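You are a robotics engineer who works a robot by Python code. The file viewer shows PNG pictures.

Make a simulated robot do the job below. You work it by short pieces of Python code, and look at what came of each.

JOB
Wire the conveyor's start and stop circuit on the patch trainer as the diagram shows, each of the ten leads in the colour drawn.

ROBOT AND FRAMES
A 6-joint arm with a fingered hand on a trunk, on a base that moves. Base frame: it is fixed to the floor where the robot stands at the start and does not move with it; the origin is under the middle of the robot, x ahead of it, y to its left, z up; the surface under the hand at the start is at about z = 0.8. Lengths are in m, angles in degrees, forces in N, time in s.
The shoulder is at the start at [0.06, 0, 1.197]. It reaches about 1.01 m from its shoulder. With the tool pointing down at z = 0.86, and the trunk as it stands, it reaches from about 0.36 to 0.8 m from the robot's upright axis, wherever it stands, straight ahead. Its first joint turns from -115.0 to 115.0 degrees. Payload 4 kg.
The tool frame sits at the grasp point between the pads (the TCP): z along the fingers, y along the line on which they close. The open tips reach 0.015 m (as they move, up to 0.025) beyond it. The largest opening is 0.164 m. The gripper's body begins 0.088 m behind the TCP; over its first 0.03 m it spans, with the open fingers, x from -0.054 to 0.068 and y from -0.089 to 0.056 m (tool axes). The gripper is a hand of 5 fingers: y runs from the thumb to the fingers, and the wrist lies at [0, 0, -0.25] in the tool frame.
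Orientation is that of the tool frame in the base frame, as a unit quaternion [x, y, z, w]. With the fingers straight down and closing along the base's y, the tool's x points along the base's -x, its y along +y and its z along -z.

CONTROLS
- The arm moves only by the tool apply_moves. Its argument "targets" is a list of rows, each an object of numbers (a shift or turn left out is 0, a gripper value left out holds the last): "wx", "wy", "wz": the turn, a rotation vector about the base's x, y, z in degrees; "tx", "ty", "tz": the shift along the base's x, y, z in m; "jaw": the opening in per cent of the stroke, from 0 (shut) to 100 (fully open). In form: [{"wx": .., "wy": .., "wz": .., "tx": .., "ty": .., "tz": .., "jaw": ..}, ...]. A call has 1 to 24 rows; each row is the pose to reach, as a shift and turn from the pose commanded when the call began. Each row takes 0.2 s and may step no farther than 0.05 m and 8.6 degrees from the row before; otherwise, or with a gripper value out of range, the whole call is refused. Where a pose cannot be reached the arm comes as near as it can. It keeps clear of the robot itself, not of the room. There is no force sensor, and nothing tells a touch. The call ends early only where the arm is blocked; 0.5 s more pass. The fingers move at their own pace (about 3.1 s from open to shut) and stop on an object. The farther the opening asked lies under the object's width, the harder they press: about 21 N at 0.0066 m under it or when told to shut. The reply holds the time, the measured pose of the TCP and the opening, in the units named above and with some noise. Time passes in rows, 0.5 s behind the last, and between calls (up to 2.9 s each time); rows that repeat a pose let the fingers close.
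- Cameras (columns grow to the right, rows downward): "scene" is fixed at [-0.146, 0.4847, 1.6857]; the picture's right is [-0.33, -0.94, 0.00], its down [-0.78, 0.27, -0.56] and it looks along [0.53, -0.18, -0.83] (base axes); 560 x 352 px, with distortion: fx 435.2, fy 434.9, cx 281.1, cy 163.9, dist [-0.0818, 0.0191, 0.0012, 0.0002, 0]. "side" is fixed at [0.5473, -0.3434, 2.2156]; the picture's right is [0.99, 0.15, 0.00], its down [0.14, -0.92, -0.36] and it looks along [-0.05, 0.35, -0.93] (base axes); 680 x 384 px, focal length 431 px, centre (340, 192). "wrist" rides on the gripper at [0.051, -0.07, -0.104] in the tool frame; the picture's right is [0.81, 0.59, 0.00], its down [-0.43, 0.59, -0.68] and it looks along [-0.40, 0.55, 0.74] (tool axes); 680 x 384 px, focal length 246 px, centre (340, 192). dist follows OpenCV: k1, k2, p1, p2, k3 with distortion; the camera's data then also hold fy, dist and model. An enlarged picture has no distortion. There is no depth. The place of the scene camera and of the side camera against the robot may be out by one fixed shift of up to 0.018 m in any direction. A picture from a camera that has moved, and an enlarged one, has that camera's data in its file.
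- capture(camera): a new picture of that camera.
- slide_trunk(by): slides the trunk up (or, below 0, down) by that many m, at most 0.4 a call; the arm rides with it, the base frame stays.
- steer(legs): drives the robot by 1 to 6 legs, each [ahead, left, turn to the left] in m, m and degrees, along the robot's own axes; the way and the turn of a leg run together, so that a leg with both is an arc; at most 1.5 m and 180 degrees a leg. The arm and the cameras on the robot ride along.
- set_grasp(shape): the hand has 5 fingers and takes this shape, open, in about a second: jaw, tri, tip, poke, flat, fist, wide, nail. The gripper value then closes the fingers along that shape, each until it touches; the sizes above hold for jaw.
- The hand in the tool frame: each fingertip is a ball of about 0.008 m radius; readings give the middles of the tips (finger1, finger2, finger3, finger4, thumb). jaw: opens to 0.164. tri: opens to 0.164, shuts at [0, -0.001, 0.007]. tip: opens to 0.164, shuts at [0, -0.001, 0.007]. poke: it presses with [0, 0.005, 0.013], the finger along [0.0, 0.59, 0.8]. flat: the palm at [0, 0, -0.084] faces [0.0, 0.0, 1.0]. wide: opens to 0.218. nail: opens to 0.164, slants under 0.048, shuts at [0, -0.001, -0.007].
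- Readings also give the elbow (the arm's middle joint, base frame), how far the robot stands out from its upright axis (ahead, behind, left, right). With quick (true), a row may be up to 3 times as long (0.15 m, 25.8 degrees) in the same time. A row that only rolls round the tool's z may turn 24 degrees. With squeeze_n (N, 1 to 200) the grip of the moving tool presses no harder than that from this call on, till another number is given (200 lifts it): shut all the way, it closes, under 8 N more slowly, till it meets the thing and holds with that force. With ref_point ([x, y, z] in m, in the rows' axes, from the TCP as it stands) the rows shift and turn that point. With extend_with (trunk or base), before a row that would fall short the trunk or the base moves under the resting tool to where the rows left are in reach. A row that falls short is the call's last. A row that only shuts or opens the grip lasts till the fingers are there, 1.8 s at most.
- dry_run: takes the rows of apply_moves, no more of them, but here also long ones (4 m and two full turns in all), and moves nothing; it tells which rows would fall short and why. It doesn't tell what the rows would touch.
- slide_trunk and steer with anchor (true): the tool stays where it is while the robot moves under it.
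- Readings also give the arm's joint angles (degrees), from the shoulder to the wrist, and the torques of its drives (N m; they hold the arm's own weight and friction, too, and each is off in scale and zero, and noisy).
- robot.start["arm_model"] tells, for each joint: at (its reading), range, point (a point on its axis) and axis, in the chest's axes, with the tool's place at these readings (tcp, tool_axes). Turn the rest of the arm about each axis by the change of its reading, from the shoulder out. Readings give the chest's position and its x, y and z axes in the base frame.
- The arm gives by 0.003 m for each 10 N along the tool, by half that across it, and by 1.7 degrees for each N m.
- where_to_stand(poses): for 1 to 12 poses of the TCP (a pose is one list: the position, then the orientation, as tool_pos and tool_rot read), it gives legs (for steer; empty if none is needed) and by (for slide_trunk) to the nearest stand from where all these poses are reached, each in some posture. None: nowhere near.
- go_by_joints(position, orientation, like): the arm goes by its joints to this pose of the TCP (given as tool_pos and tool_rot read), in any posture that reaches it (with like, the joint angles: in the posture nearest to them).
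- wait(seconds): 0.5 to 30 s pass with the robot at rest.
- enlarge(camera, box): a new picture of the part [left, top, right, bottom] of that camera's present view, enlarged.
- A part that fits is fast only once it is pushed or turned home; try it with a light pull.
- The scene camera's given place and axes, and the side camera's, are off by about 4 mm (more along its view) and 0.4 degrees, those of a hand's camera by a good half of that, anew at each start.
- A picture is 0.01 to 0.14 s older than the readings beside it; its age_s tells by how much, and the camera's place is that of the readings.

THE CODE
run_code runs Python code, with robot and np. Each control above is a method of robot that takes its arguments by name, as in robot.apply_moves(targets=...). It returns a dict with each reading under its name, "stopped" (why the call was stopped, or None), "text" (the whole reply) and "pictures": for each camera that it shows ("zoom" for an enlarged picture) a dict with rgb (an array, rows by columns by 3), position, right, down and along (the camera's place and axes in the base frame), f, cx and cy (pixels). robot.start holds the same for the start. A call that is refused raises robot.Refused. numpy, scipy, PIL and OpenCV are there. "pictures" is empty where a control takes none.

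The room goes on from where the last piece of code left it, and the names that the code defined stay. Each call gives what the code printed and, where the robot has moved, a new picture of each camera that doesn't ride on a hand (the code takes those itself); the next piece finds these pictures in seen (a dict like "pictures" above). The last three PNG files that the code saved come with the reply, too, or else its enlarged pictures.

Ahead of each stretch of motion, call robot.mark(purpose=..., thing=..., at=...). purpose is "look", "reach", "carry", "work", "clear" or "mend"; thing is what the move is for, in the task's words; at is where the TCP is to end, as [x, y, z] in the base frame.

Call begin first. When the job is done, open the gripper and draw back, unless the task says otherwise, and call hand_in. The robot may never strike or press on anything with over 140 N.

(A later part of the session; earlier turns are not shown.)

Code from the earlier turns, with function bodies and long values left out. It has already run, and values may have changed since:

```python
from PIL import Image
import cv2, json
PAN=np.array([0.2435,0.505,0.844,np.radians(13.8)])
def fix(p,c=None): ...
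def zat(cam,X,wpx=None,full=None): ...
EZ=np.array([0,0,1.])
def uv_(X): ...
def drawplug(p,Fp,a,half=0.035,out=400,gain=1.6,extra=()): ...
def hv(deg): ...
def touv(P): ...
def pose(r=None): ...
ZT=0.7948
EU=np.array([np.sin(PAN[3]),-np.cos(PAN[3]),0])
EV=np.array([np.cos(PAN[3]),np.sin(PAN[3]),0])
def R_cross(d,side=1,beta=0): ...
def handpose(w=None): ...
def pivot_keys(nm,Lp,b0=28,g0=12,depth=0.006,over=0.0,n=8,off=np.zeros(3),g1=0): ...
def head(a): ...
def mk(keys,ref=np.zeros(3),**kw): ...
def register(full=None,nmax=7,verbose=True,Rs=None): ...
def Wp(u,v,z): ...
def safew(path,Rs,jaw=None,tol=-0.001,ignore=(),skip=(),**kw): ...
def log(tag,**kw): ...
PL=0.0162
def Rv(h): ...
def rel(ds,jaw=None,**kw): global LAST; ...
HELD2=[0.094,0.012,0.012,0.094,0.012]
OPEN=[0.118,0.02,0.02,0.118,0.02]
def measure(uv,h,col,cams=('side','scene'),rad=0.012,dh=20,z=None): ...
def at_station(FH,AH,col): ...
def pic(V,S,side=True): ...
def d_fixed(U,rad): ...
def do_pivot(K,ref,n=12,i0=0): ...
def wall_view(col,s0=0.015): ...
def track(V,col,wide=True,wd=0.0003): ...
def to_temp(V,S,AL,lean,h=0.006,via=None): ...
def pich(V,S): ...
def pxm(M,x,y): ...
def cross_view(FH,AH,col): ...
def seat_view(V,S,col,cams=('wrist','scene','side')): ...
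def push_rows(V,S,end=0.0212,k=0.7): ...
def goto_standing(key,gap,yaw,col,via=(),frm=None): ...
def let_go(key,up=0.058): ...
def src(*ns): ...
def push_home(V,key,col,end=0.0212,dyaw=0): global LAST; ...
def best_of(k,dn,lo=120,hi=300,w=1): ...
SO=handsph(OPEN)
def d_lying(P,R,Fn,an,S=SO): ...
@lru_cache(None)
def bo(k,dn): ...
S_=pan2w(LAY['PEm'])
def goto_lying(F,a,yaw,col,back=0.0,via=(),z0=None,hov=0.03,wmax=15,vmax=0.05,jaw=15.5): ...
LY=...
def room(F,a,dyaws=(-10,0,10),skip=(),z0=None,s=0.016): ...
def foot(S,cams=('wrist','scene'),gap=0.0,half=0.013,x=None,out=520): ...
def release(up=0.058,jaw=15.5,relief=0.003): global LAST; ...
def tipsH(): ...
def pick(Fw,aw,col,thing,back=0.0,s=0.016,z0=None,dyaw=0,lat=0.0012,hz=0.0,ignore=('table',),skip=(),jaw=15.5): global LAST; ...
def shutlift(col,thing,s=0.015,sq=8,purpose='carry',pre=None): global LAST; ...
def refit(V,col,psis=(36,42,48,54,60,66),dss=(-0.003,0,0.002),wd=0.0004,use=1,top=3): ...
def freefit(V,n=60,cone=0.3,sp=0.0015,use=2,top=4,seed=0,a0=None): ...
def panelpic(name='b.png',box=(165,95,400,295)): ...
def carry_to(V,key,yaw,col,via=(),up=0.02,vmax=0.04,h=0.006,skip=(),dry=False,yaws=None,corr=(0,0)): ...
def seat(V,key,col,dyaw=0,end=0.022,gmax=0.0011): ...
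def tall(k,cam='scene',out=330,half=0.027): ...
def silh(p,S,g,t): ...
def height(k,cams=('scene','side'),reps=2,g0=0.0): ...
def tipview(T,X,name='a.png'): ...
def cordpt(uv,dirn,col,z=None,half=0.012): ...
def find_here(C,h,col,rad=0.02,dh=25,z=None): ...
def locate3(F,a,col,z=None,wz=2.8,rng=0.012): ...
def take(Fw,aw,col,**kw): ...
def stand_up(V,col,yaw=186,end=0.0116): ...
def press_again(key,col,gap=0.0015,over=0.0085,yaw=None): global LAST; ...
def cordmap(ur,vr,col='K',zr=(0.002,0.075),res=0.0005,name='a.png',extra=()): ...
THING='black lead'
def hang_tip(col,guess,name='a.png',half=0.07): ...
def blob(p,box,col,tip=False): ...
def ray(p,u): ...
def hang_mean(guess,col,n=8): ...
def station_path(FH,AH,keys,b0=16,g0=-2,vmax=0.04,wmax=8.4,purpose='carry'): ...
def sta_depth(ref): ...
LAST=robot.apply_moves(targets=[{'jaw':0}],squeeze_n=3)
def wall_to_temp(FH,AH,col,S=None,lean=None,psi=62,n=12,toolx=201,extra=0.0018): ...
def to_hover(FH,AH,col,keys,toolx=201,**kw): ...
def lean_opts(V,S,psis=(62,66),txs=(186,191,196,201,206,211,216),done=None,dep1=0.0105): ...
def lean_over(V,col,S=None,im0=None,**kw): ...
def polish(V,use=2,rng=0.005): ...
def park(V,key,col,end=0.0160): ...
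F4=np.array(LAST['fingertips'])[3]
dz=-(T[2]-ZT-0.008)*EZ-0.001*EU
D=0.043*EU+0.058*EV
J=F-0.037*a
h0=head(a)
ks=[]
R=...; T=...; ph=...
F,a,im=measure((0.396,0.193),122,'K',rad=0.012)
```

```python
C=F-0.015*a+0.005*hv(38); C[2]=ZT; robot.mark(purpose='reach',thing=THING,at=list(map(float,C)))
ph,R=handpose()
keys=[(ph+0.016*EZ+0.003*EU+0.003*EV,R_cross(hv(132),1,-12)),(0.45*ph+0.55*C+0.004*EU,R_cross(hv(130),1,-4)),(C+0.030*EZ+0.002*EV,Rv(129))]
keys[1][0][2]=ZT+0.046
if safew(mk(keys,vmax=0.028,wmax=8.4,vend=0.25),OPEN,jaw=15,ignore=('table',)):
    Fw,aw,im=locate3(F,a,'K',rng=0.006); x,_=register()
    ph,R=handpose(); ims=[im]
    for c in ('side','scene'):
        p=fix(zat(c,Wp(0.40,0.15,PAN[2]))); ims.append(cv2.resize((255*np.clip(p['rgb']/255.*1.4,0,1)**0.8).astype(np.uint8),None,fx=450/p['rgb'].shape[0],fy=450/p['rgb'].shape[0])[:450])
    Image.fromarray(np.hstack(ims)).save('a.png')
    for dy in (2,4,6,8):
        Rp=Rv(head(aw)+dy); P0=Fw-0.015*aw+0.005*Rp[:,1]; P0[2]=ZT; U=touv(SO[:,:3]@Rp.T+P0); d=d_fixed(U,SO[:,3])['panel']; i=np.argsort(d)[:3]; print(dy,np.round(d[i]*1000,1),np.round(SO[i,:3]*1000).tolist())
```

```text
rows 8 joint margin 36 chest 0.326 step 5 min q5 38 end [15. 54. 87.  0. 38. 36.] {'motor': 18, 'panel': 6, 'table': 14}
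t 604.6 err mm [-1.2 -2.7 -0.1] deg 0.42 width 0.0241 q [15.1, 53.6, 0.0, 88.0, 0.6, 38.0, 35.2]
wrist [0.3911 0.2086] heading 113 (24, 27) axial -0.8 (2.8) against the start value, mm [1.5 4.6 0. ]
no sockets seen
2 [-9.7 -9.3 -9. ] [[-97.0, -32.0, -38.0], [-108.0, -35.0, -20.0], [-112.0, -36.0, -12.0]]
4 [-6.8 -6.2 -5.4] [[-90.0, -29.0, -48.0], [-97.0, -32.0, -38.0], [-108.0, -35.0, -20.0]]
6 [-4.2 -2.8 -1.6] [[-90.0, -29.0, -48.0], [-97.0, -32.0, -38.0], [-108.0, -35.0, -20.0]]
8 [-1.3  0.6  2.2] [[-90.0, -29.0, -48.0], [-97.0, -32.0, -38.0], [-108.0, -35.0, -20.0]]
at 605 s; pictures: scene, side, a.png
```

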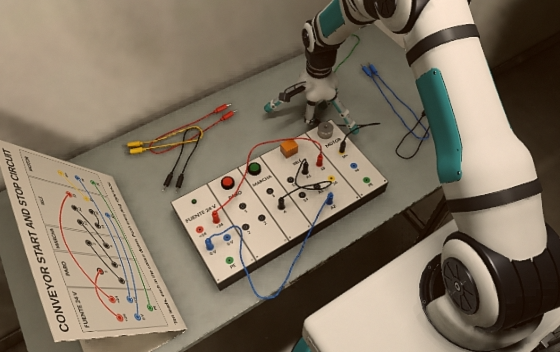

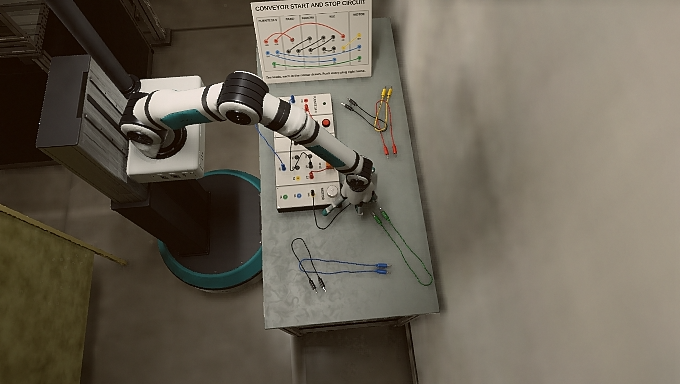

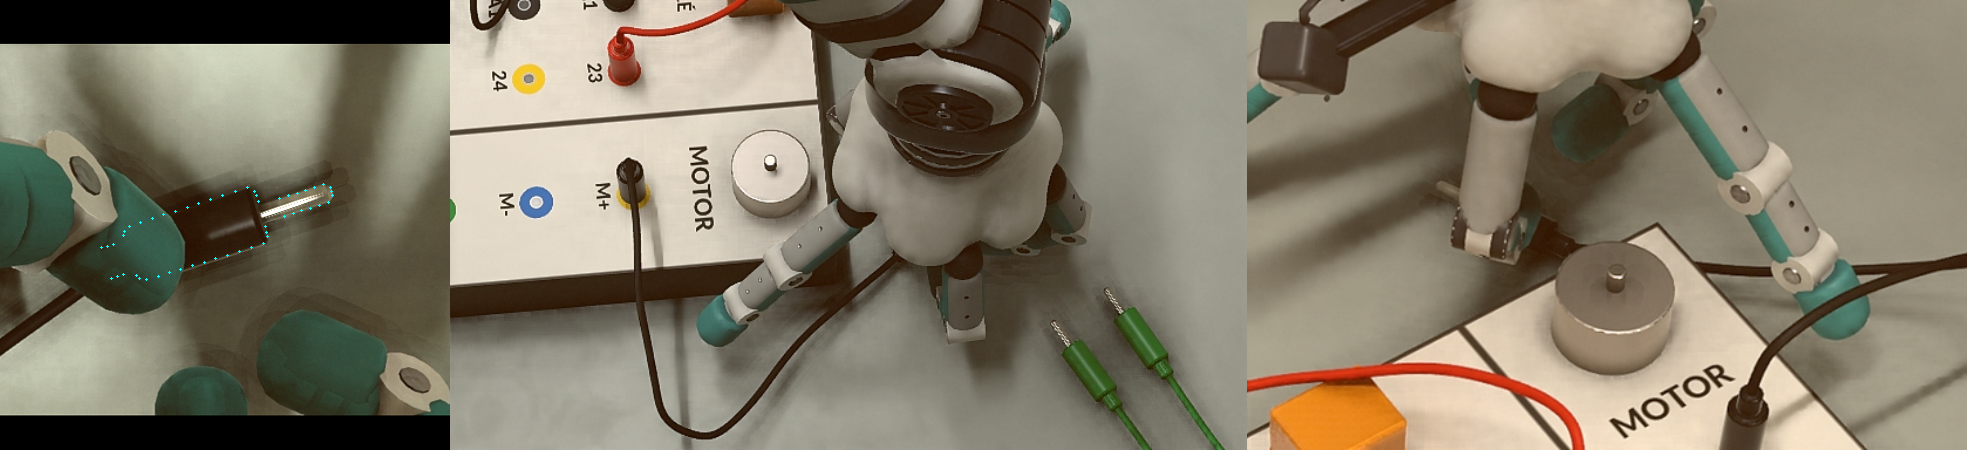

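```python
for dy in (10,12,14,16,18):
    Rp=Rv(head(aw)+dy); P0=Fw-0.016*aw+0.004*Rp[:,1]; P0[2]=ZT; U=touv(SO[:,:3]@Rp.T+P0); d=d_fixed(U,SO[:,3])['panel']; i=np.argsort(d)[:4]; print(dy,np.round(d[i]*1000,1),np.round(SO[i,:3]*1000).tolist())
```

```text
10 [1.3 3.5 4.  5.4] [[-90.0, -29.0, -48.0], [-97.0, -32.0, -38.0], [-83.0, -27.0, -57.0], [-104.0, -34.0, -29.0]]
12 [4.4 5.8 6.9 8.4] [[-90.0, -29.0, -48.0], [-83.0, -27.0, -57.0], [-97.0, -32.0, -38.0], [-0.0, -62.0, -38.0]]
14 [ 6.8  7.4  7.9 10.2] [[-0.0, -62.0, -38.0], [-90.0, -29.0, -48.0], [-83.0, -27.0, -57.0], [-97.0, -32.0, -38.0]]
16 [ 5.2 10.2 10.4 10.5] [[-0.0, -62.0, -38.0], [-83.0, -27.0, -57.0], [-90.0, -29.0, -48.0], [-0.0, -56.0, -54.0]]
18 [ 3.6  9.2  9.6 12.5] [[-0.0, -62.0, -38.0], [-0.0, -56.0, -54.0], [-0.0, -55.0, -30.0], [-83.0, -27.0, -57.0]]
at 605 s; pictures: none, as the robot has not moved
```

```python
def take(Fw,aw,col,zmax=0.0012,**kw):
    kw.setdefault('hz',-0.0003); z0=kw.get('z0') or ZT
    o=pick(Fw,aw,col,THING,**kw)
    if o is None: raise RuntimeError('path not run')
    im0,fh,ah,q=o; Image.fromarray(im0).save('a.png'); ph,R=handpose(); c=fh-0.016*ah
    if not(abs(c[0])<0.0028 and abs(c[1])<0.0065 and abs(ah[1])<0.3 and q[0]>=20): print('look first',np.round(c*1000,1)); return None,None
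    dz=ph[2]-z0; pre=None if dz<zmax else -(dz-0.0004)*EZ
    FH,AH,im=shutlift(col,THING,fh[0],pre=pre); Image.fromarray(im).save('b.png'); return FH,AH
FH,AH=take(Fw,aw,'K',dyaw=13,lat=0.0035,jaw=16)
```

```text
rows 5 joint margin 43 chest 0.324 step 2 min q5 36 end [14. 58. 86.  0. 36. 39.] {'motor': 18, 'panel': 5, 'table': -5}
t 606.1 err mm [-0.7  1.2  1. ] deg 0.32 width 0.0254 q [14.4, 57.3, 0.0, 86.0, -0.2, 36.7, 39.6]
hand over surface 2.2 [0.7 1.2 2.5] torques [-25.88, -0.77, -4.98] [-25.9, -1.12, -5.01]
plug in hand before shutting [14.2  1.8 -4.4] heading 114 (37, 39)
shut 0.0218 607.2
look first
at 607 s; pictures: scene, side, a.png, b.png
```

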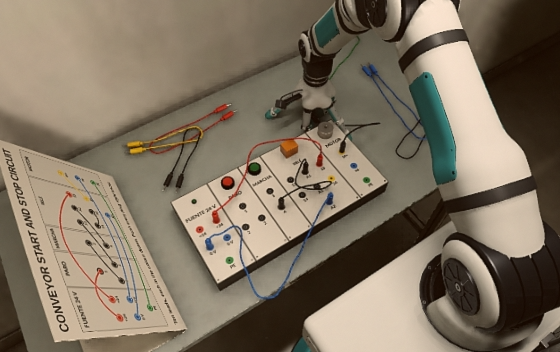

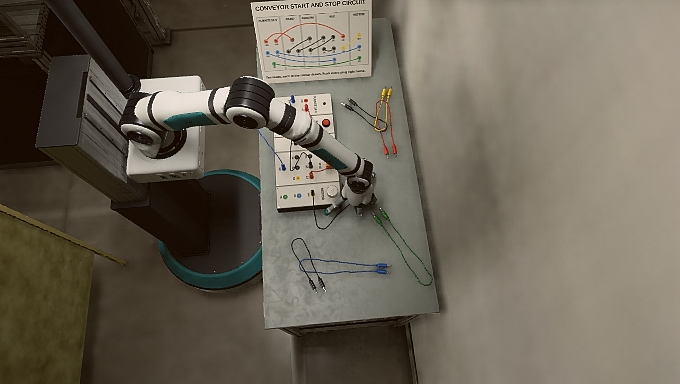

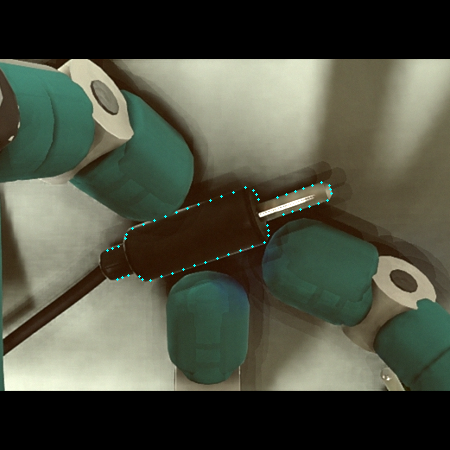

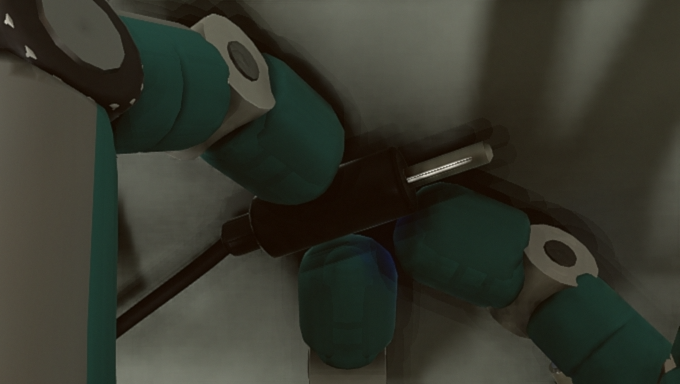

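```python
LAST=robot.apply_moves(targets=[{'jaw':0},{'jaw':0}],squeeze_n=4); log('shut'); print(LAST['gripper_width']); ph,R=handpose(); print('hand over table %.1f'%((ph[2]-ZT)*1000))
FH,AH,im=cross_view(np.array([0.014,-0.0015,-0.006]),np.array([1.,0,0]),'K'); Image.fromarray(im).save('a.png')
```

```text
shut tips R [111.7  15.6  14.7 111.3  15.1] z [-5.1 -9.6 -9.1 -4.8 -9.5] az [ -18.   56.  127. -162.  -92.] tq [-0.08, -23.79, -0.91, -4.65, 0.04, -0.38, 0.04]
0.0179
hand over table 1.6
front [14.5 -1.4 -6.8] axis [ 0.998 -0.029 -0.062] psi -4 (33, 36) ['T s=14.4 d=14.6', 'f2 s=6.0 d=14.4', 'f3 s=23.5 d=13.0'] off chord 3.7 | tip [0.3782 0.2212] -36.0 over panel tilt 93.5
at 608 s; pictures: scene, side, a.png
```

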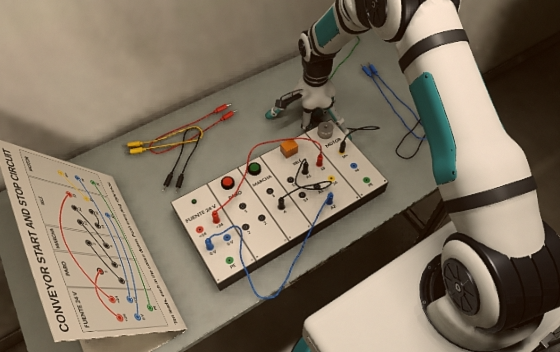

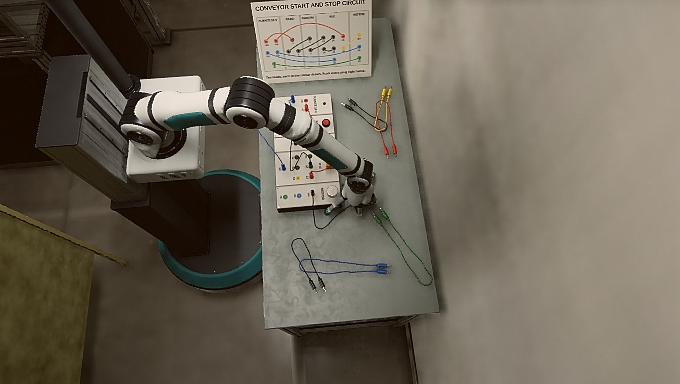

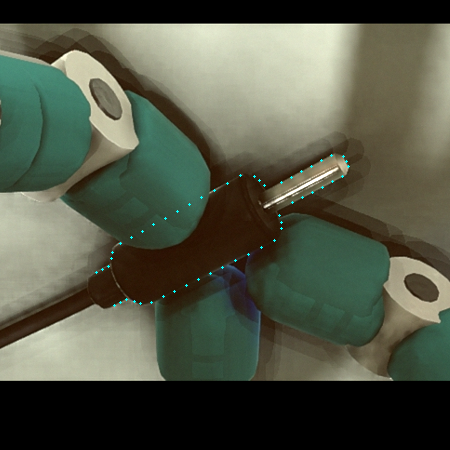

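```python
def slowlift(col,s=0.015,sq=8):
    global LAST
    robot.mark(purpose='carry',thing=THING,at=list(map(float,Wp(0.45,-0.0675,PAN[2]+0.004))))
    LAST=robot.apply_moves(targets=[{'tz':z,'jaw':0} for z in (0.001,0.0025,0.006,0.014,0.026,0.04)],squeeze_n=sq); log('lifted'); print(LAST['gripper_width'])
    return cross_view(np.array([s,-0.0015,-0.005]),np.array([1.,0,0]),col)
FH,AH,im=slowlift('K',0.0145,7); Image.fromarray(im).save('a.png'); panelpic('b.png',(230,60,450,240))
```

```text
lifted tips R [104.1  13.4  12.9  94.2  12.8] z [-0.4 -7.6 -8.7  3.9 -8.6] az [ -18.   55.  126. -162.  -88.] tq [-0.4, -25.41, -0.89, -5.43, 0.04, 0.02, 0.06]
0.0142
front [14.6 -1.4 -4.9] axis [ 0.999 -0.043 -0.015] psi -1 (35, 35) ['T s=13.7 d=12.6', 'f2 s=7.4 d=12.4', 'f3 s=22.7 d=11.6'] off chord 4.1 | tip [0.3816 0.2216] -1.7 over panel tilt 90.6
at 610 s; pictures: scene, side, a.png, b.png
```

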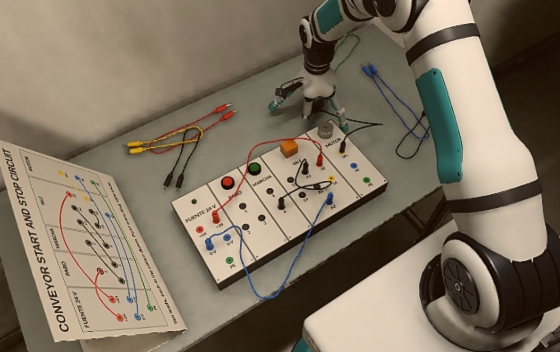

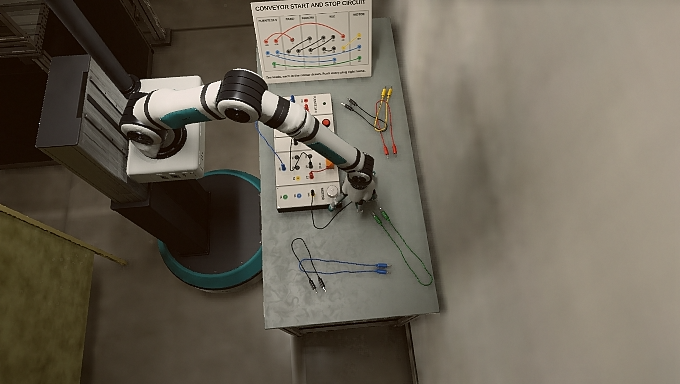

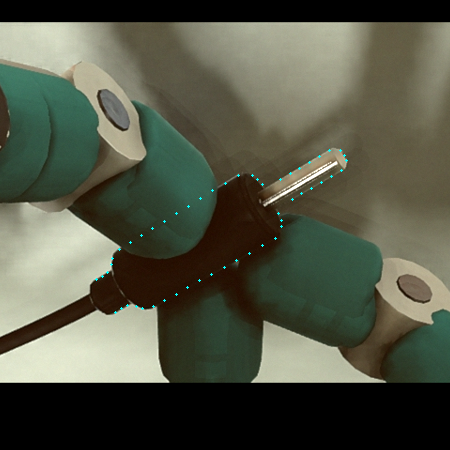

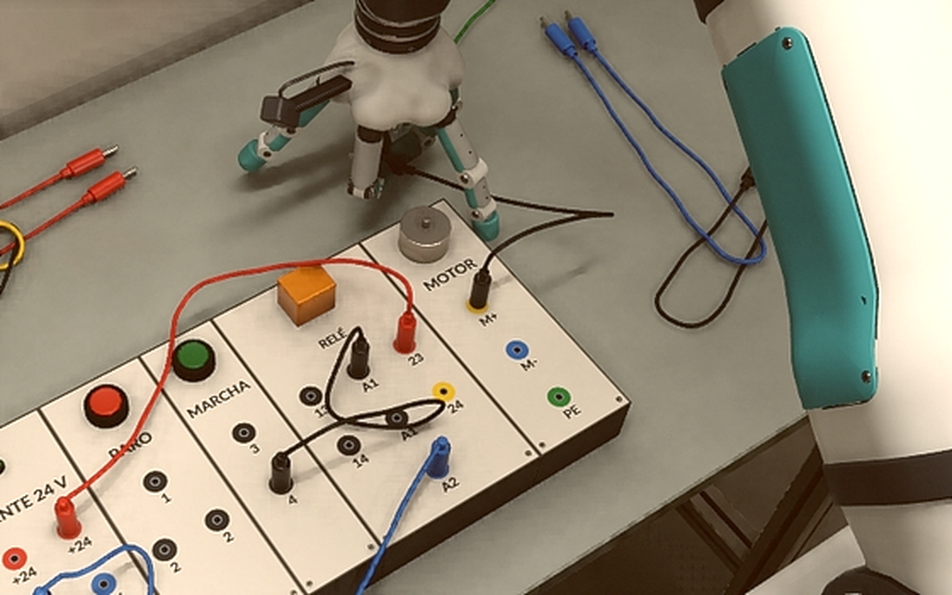

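```python
def reseat(FH,AH,col,keys):
    global LAST
    P=Wp(0.391,-0.059,PAN[2]+0.0012); Rr=R_cross(hv(184),1,0); robot.mark(purpose='carry',thing=THING+': seat the plug deeper in the fingers',at=list(map(float,P)))
    ks=[(Wp(u,v,z),R_cross(hv(h),1,b)) for u,v,z,h,b in keys]+[(P+0.022*EZ+0.008*EU,Rr),(P+0.007*EZ,Rr)]
    if not safew(mk(ks,vmax=0.04,wmax=8.4,vend=0.2),HELD2,jaw=0): raise RuntimeError('path not run')
    x,_=register(); ph,R=handpose(); d=(P-(ph+x[:3])); print(np.round(d*1000,1)); e=d-0.0022*EZ
    rel([d*0.55,d,d,e],jaw=[0,0,12.5,12.5],squeeze_n=4); ph,R=handpose(); print('hand over panel %.1f'%((ph[2]+x[2]-PAN[2])*1000))
    LAST=robot.apply_moves(targets=[{'jaw':0}],squeeze_n=3); log('shut'); print(LAST['gripper_width'])
    FH,AH,im=cross_view(np.array([FH[0]+0.001,-0.0015,-0.0062]),np.array([1.,0,0]),col); Image.fromarray(im).save('c.png'); return FH,AH
FH,AH=reseat(FH,AH,'K',[(0.44,0.19,ZT+0.135,140,0),(0.50,0.09,ZT+0.16,165,0),(0.47,-0.03,ZT+0.125,181,0)]); panelpic('b.png',(230,60,450,240))
```

```text
rows 15 joint margin 11 chest 0.124 step 11 min q5 14 end [ 24.  30. 136.   0.  14. -28.] {'motor': 28, 'panel': 4}
t 614.0 err mm [-2.   2.2  2.5] deg 0.46 width 0.0118 q [23.5, 28.6, 0.0, 136.4, -0.3, 15.2, -27.8]
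no sockets seen
[ 2.5 -1.8 -8.6]
t 615.5 width 0.0211 
hand over panel -0.9
shut tips R [117.   15.   15.1 117.5  15.2] z [-9.4 -8.3 -8.1 -8.4 -7.9] az [ -18.   53.  128. -162.  -86.] tq [0.23, -14.3, -1.02, -1.42, -0.04, -0.07, 0.08]
0.0141
front [14.8 -1.4 -7. ] axis [ 0.998 -0.03  -0.064] psi -4 (29, 32) ['T s=13.2 d=14.3', 'f2 s=6.1 d=13.3', 'f3 s=24.3 d=12.9'] off chord 2.3 | tip [ 0.3616 -0.061 ] 7.3 over panel tilt 93.6
at 616 s; pictures: scene, side, c.png, b.png
```

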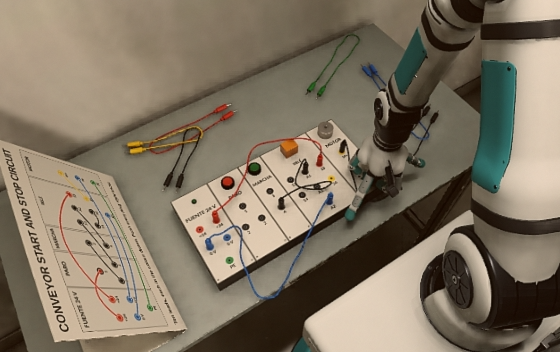

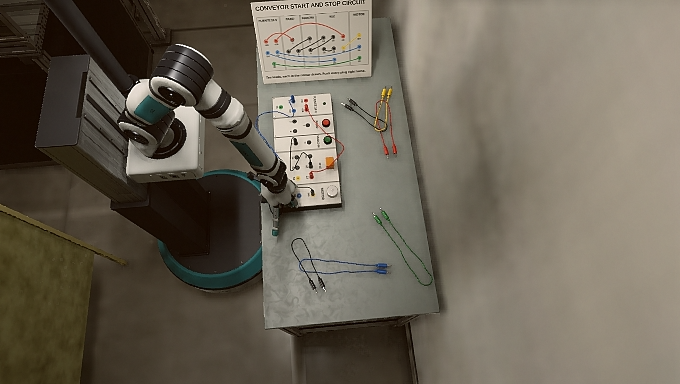

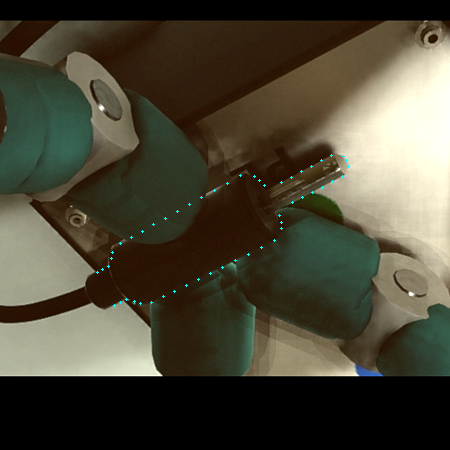

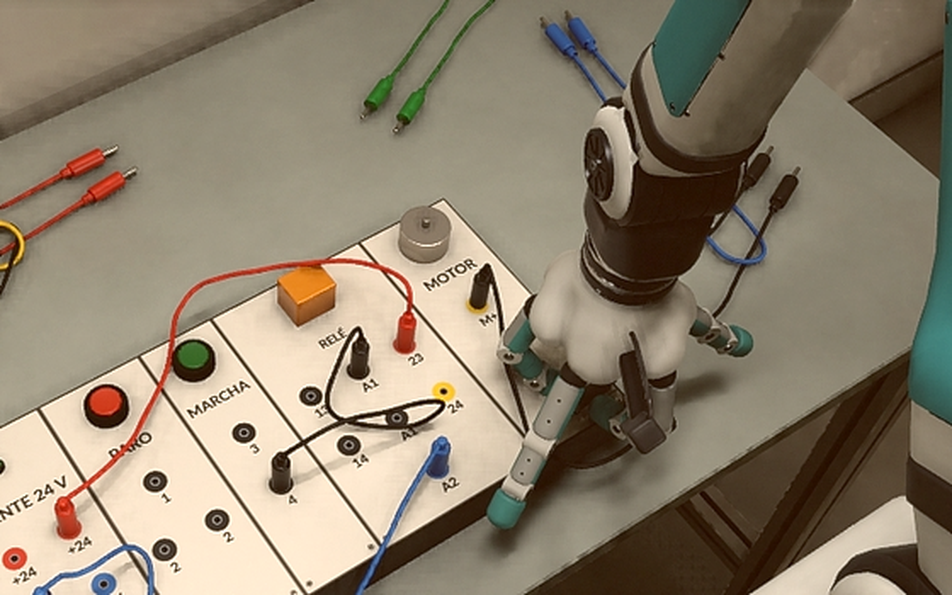

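```python
robot.mark(purpose='mend',thing=THING+': swing its loop clear of the PE socket',at=list(map(float,Wp(0.47,-0.085,ZT+0.265))))
keys=[(Wp(0.392,-0.06,PAN[2]+0.008),Rv(184)),(Wp(0.42,-0.065,ZT+0.13),Rv(180)),(Wp(0.47,-0.085,ZT+0.265),R_cross(hv(176),1,4))]
if safew(mk(keys,vmax=0.036,wmax=8,vend=0.3,vstart=0.2),HELD2,jaw=0,squeeze_n=8):
    FH,AH,im=cross_view(FH,AH,'K'); panelpic('b.png',(270,60,470,240)); e2=robot.enlarge(camera='side',box=[240,140,390,260])['pictures']['zoom']['rgb']; Image.fromarray(e2).save('a.png')
```

```text
rows 10 joint margin 10 chest 0.113 step 5 min q5 14 end [ 34.  -2. 133.  -5.  46. -27.] {'panel': 1}
t 618.8 err mm [-2.2  2.3 -2.7] deg 0.65 width 0.0117 q [34.7, -2.4, 0.0, 133.5, -4.3, 47.4, -27.8]
front [14.7 -1.  -7.4] axis [ 0.997 -0.016 -0.07 ] psi -4 (32, 33) ['T s=14.1 d=12.4', 'f2 s=7.2 d=11.5', 'f3 s=22.2 d=12.7'] off chord 2.5 | tip [ 0.4355 -0.086 ] 224.7 over panel tilt 90.5
at 619 s; pictures: scene, side, b.png, a.png
```

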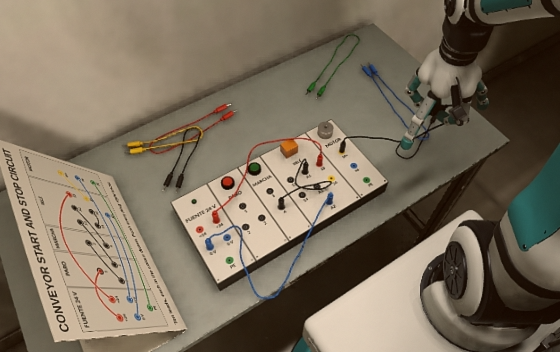

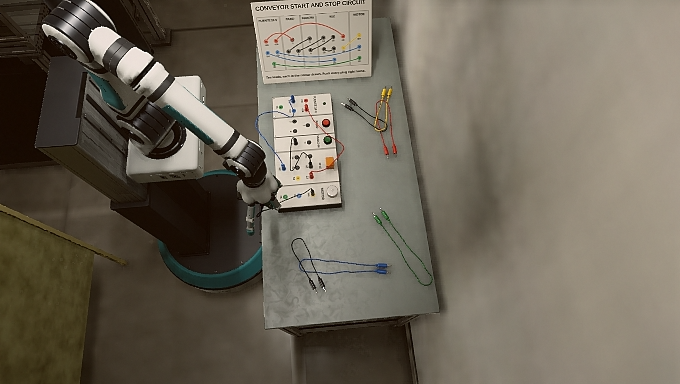

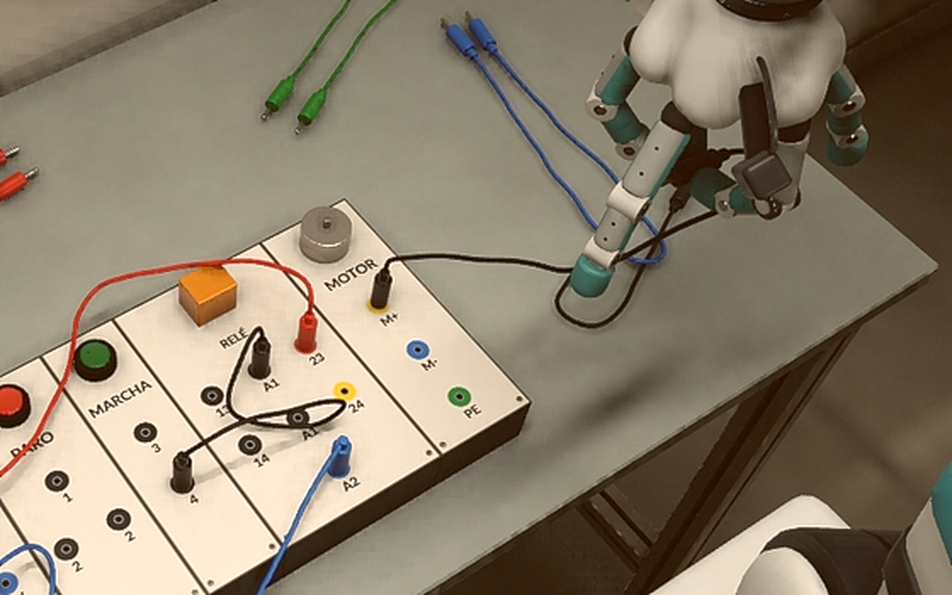

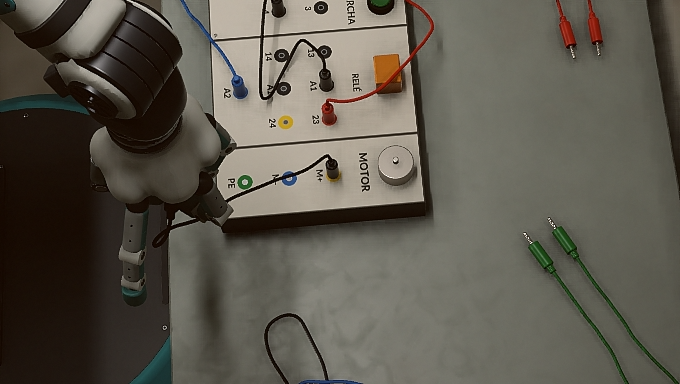

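```python
path,K,ref=station_path(FH,AH,[(0.472,-0.085,ZT+0.235,205,4),(0.478,-0.082,ZT+0.175,226,5),(0.483,-0.076,ZT+0.115,212,8),(0.478,-0.068,ZT+0.078,190,12)],vmax=0.03)
if safew(path,HELD2,jaw=0,squeeze_n=8):
    FH,AH,im,x=at_station(FH,AH,'K'); Image.fromarray(im).save('c.png'); panelpic('b.png',(270,80,470,250)); e2=robot.enlarge(camera='side',box=[240,150,390,270])['pictures']['zoom']['rgb']; Image.fromarray(e2).save('a.png')
```

```text
rows 16 joint margin 10 chest 0.097 step 30 min q5 12 end [ 23.  33. 137. -86.  14.  62.] {'panel': 4, 'table': 2}
t 622.4 err mm [ 2.3 -1.4 -1.2] deg 0.46 width 0.0117 q [24.1, 32.4, 0.0, 137.7, -86.0, 13.8, 60.4]
front [14.4 -0.9 -7.2] axis [ 0.998 -0.02  -0.061] psi -3 (29, 31) ['T s=13.8 d=12.6', 'f2 s=7.0 d=11.4', 'f3 s=22.0 d=12.5'] off chord 2.5 | tip [ 0.4234 -0.0672] -5.0 over panel tilt 77.3
no sockets seen
tip [ 0.4234 -0.0672] 5.0 under the top
at 622 s; pictures: scene, side, c.png, b.png, a.png
```

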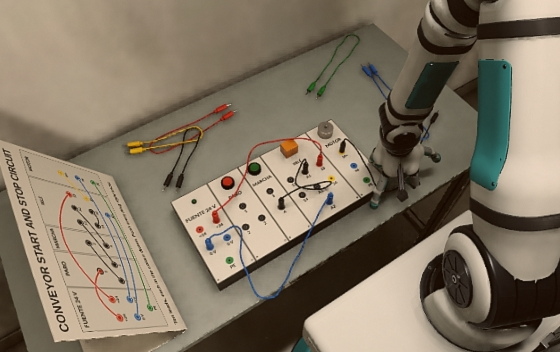

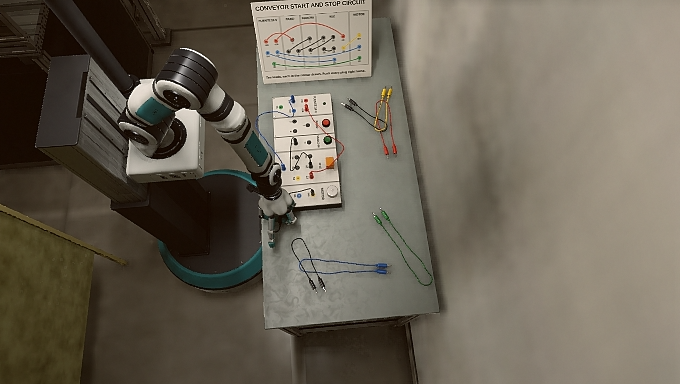

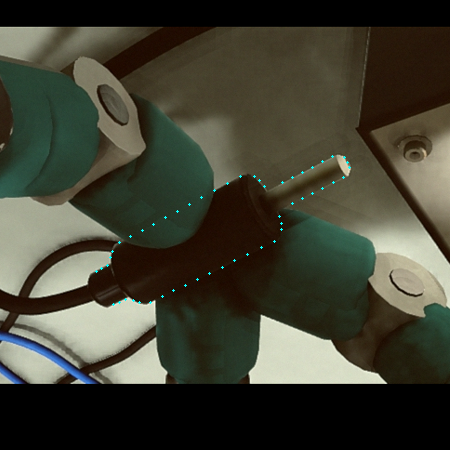

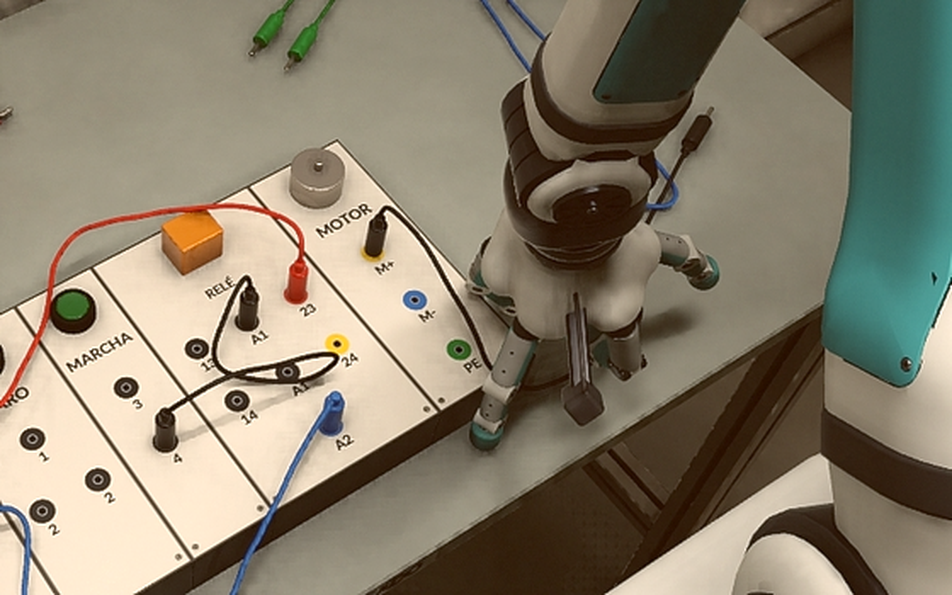

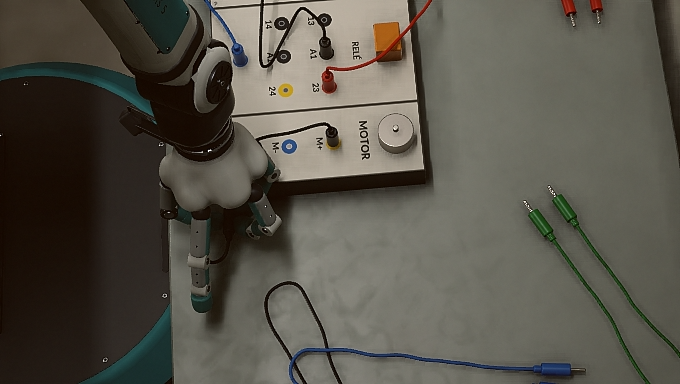

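```python
def wall_to_temp(FH,AH,col,n=12,extra=0.0018,**kw):
    s_=float(FH[0]-0.0003); ref=FH-s_*AH; d0=sta_depth(ref)-min(0,AH[2])*0.018; K=pivot_keys('NR',s_+PL+0.001,b0=16,g0=-2,n=19,depth=0.0075)
    K=[(P-(1-min(1,i/(n-1)))*((d0-0.0075)*EZ+extra*EU),R) for i,(P,R) in enumerate(K)]
    if not do_pivot(K,ref,n): raise RuntimeError('pivot not run')
    V=wall_view(col); im0=drawplug(V['L'][0],V['F'],V['a'],0.036,450,2.5); Image.fromarray(im0).save('a.png'); ps=np.degrees(np.arcsin(V['AH'][2]))
    if LAST['gripper_width']<0.004 or V['q'][0]<15 or not 35<ps<62 or abs(V['AH'][1])>0.24: print('look first'); return V
    kw.setdefault('psis',tuple(p for p in (62,66,69) if p==62 or p-ps<=18)); kw.setdefault('txs',(191,194,197,201,206))
    return lean_over(V,col,im0=im0,**kw)
def lean_over(V,col,S=None,im0=None,**kw):
    S=S_ if S is None else S; o=lean_opts(V,S,**kw)
    for x in o[:2]: print('%.1f psi %d tool x %d jm %.0f'%(x[0],x[1],x[2],x[4]),x[5])
    if o[0][0]<0: print('no room'); return V
    if to_temp(V,S,o[0][6],o[0][3]):
        V=polish(track(V,col),rng=0.004); V['hover']=True; Image.fromarray(np.hstack(([] if im0 is None else [im0])+[pic(V,S)])).save('a.png')
    return V
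def to_hover(FH,AH,col,keys,lk={},**kw):
    path,K,ref=station_path(FH,AH,keys,**kw)
    if not safew(path,HELD2,jaw=0,squeeze_n=8): raise RuntimeError('path not run')
    F2,A2,im,x=at_station(FH,AH,col); Image.fromarray(im).save('b.png'); ph,R=handpose(); T=uv_(ph+x[:3]+R@(F2+PL*A2))
    if not(LAST['gripper_width']>0.009 and np.linalg.norm(F2-FH)<0.003 and F2[2]<-0.0048 and abs(A2[2])<0.12 and 0.418<T[0]<0.425 and -0.073<T[1]<-0.063 and 0.003<PAN[2]-T[2]<0.012):
        print('look first'); return dict(FH=F2,AH=A2)
    return wall_to_temp(F2,A2,col,**lk)
V=wall_to_temp(FH,AH,'K'); panelpic('b.png',(270,80,470,250))
```

```text
rows 10 joint margin 9 chest 0.114 step 11 min q5 11 end [ 27.  29. 137. -26.  12.  -1.] {'panel': -1, 'table': 0}
t 624.8 err mm [-0.6  1.   2.3] deg 0.42 width 0.0112 q [26.5, 28.3, 0.0, 136.9, -25.6, 12.5, -1.4]
wrist tied to ['PEm', '24'] shift [-0.7 -0.1 -1.8] [-0.    0.02 -0.01] rms 0.0
front [ 6.8 -0.1  5.5] axis [0.673 0.09  0.734] psi 47 (23, 24) ['T s=15.7 d=12.5', 'f2 s=9.5 d=14.3', 'f3 s=18.9 d=13.0'] off chord 1.6 | tip [ 0.416  -0.0661] -7.4 over panel tilt 36.5
4.2 psi 62 tool x 197 jm 3 {'panel': 4, 'table': 4}
4.1 psi 62 tool x 194 jm 4 {'panel': 4, 'table': 4}
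rows 9 joint margin 3 chest 0.106 step 23 min q5 13 end [  2.  29. 144. -92.  28.  72.] {'panel': 9, 'table': 20}
t 627.0 err mm [-2.6 -1.   0.9] deg 0.29 width 0.0108 q [2.1, 27.7, 0.0, 144.5, -92.4, 27.7, 71.4]
wrist tied to ['PEm', '13'] shift [-1.3 -0.7  0.4] [ 0.06 -0.02 -0.05] rms 0.1
front [6.9 0.6 6.5] axis [0.705 0.118 0.7  ] psi 44 (36, 38) ['T s=16.7 d=13.2', 'f2 s=9.8 d=13.4', 'f3 s=19.0 d=13.2'] off chord 3.7 | tip [ 0.3705 -0.0545] 5.5 over panel tilt 17.0
front [6.8 0.8 7. ] axis [0.73  0.096 0.677] psi 43 ((46, 63), 'axial 0.0 (7.5)') ['T s=16.5 d=14.1', 'f2 s=9.9 d=13.7', 'f3 s=19.5 d=12.8'] off chord 4.6 | tip [ 0.3703 -0.0548] 5.2 over panel tilt 18.6
at 627 s; pictures: scene, side, a.png, b.png
```

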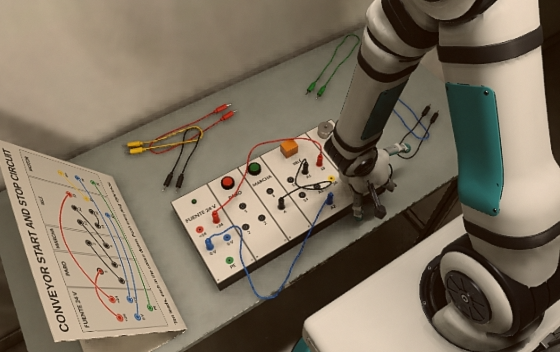

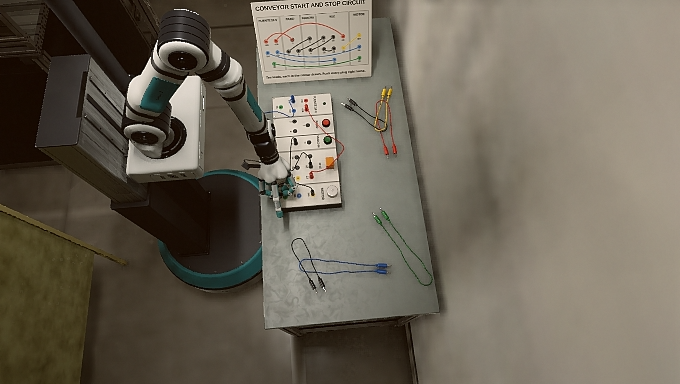

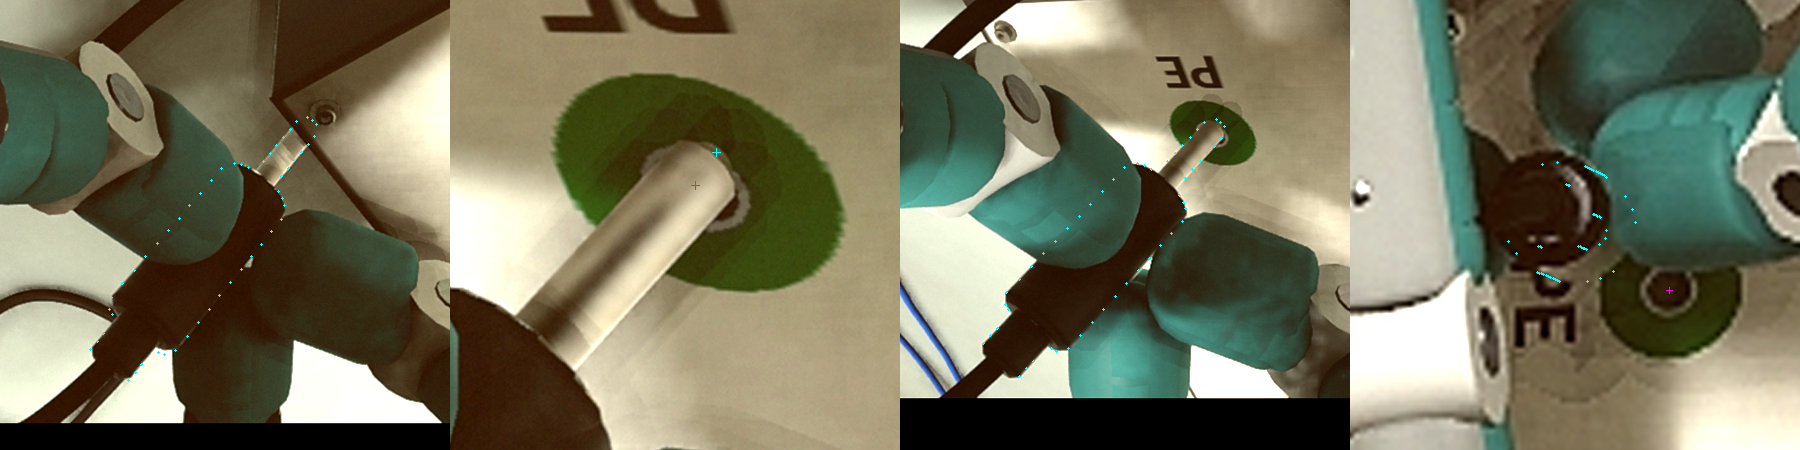

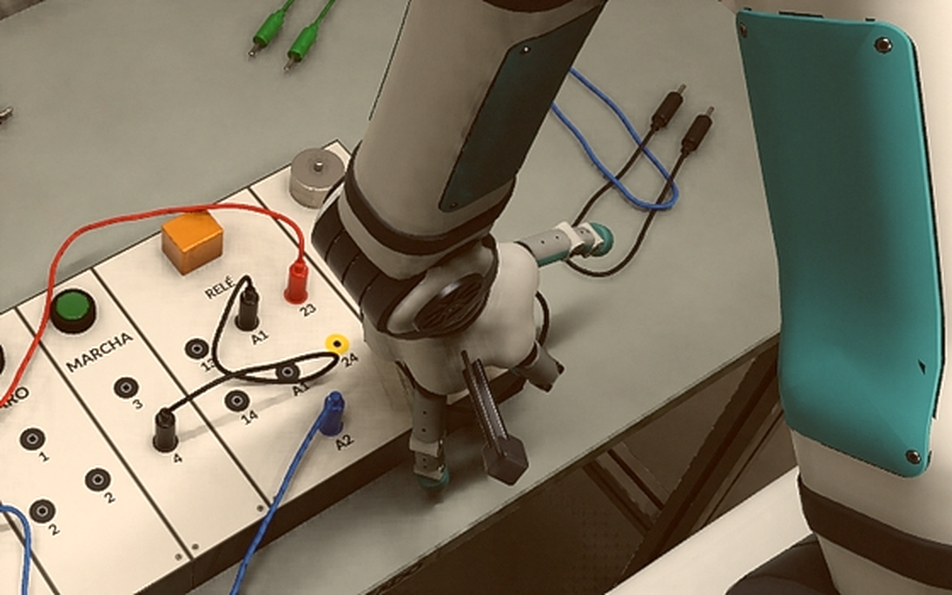

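```python
V,ok=stand_up(V,'K'); print(ok); panelpic('c.png',(270,80,470,250))
```

```text
t 628.2 width 0.011 
wrist tied to ['PEm', '13'] shift [0.2 0.3 0.5] [ 0.09 -0.03 -0.06] rms 0.2
front [6.7 0.4 6.7] axis [0.735 0.053 0.676] psi 42 (30, 30) ['T s=15.6 d=14.3', 'f2 s=9.8 d=13.6', 'f3 s=19.7 d=12.3'] off chord 4.4 | tip [ 0.3753 -0.0473] -3.2 over panel tilt 18.6
t 630.2 width 0.009 
wrist tied to ['13'] shift [-0.5  0.3 -0.5] [-0.    0.01  0.01] rms 0.0
front [ 3.3 -0.6 10.3] axis [ 0.505 -0.014  0.863] psi 60 (24, 24) ['T s=17.2 d=13.0', 'f2 s=16.2 d=14.5', 'f3 s=20.0 d=11.3'] off chord 3.1 | tip [ 0.3757 -0.0474] -11.3 over panel tilt 2.4
rows 8 joint margin 5 chest 0.118 step 29 min q5 14 end [ 21.  28. 135.   0.  17. -27.] {'panel': 5, 'table': 9}
t 632.3 err mm [ 0.6 -0.5 -0.5] deg 0.12 width 0.025 q [20.9, 26.8, 0.0, 135.7, -0.6, 17.7, -26.4]
wrist tied to ['24'] shift [-1.1 -0.2 -1. ] [-0.01  0.02  0.  ] rms 0.0
front [ 0.4  0.2 18.1] axis [ 0.003 -0.006  1.   ] psi 90 (25, 26) ['T s=26.8 d=20.3', 'f2 s=26.3 d=19.6', 'f3 s=25.8 d=19.8'] off chord -6.6 | tip [ 0.3761 -0.0472] -11.5 over panel tilt 0.5
True
at 633 s; pictures: scene, side, b.png, a.png, c.png
```

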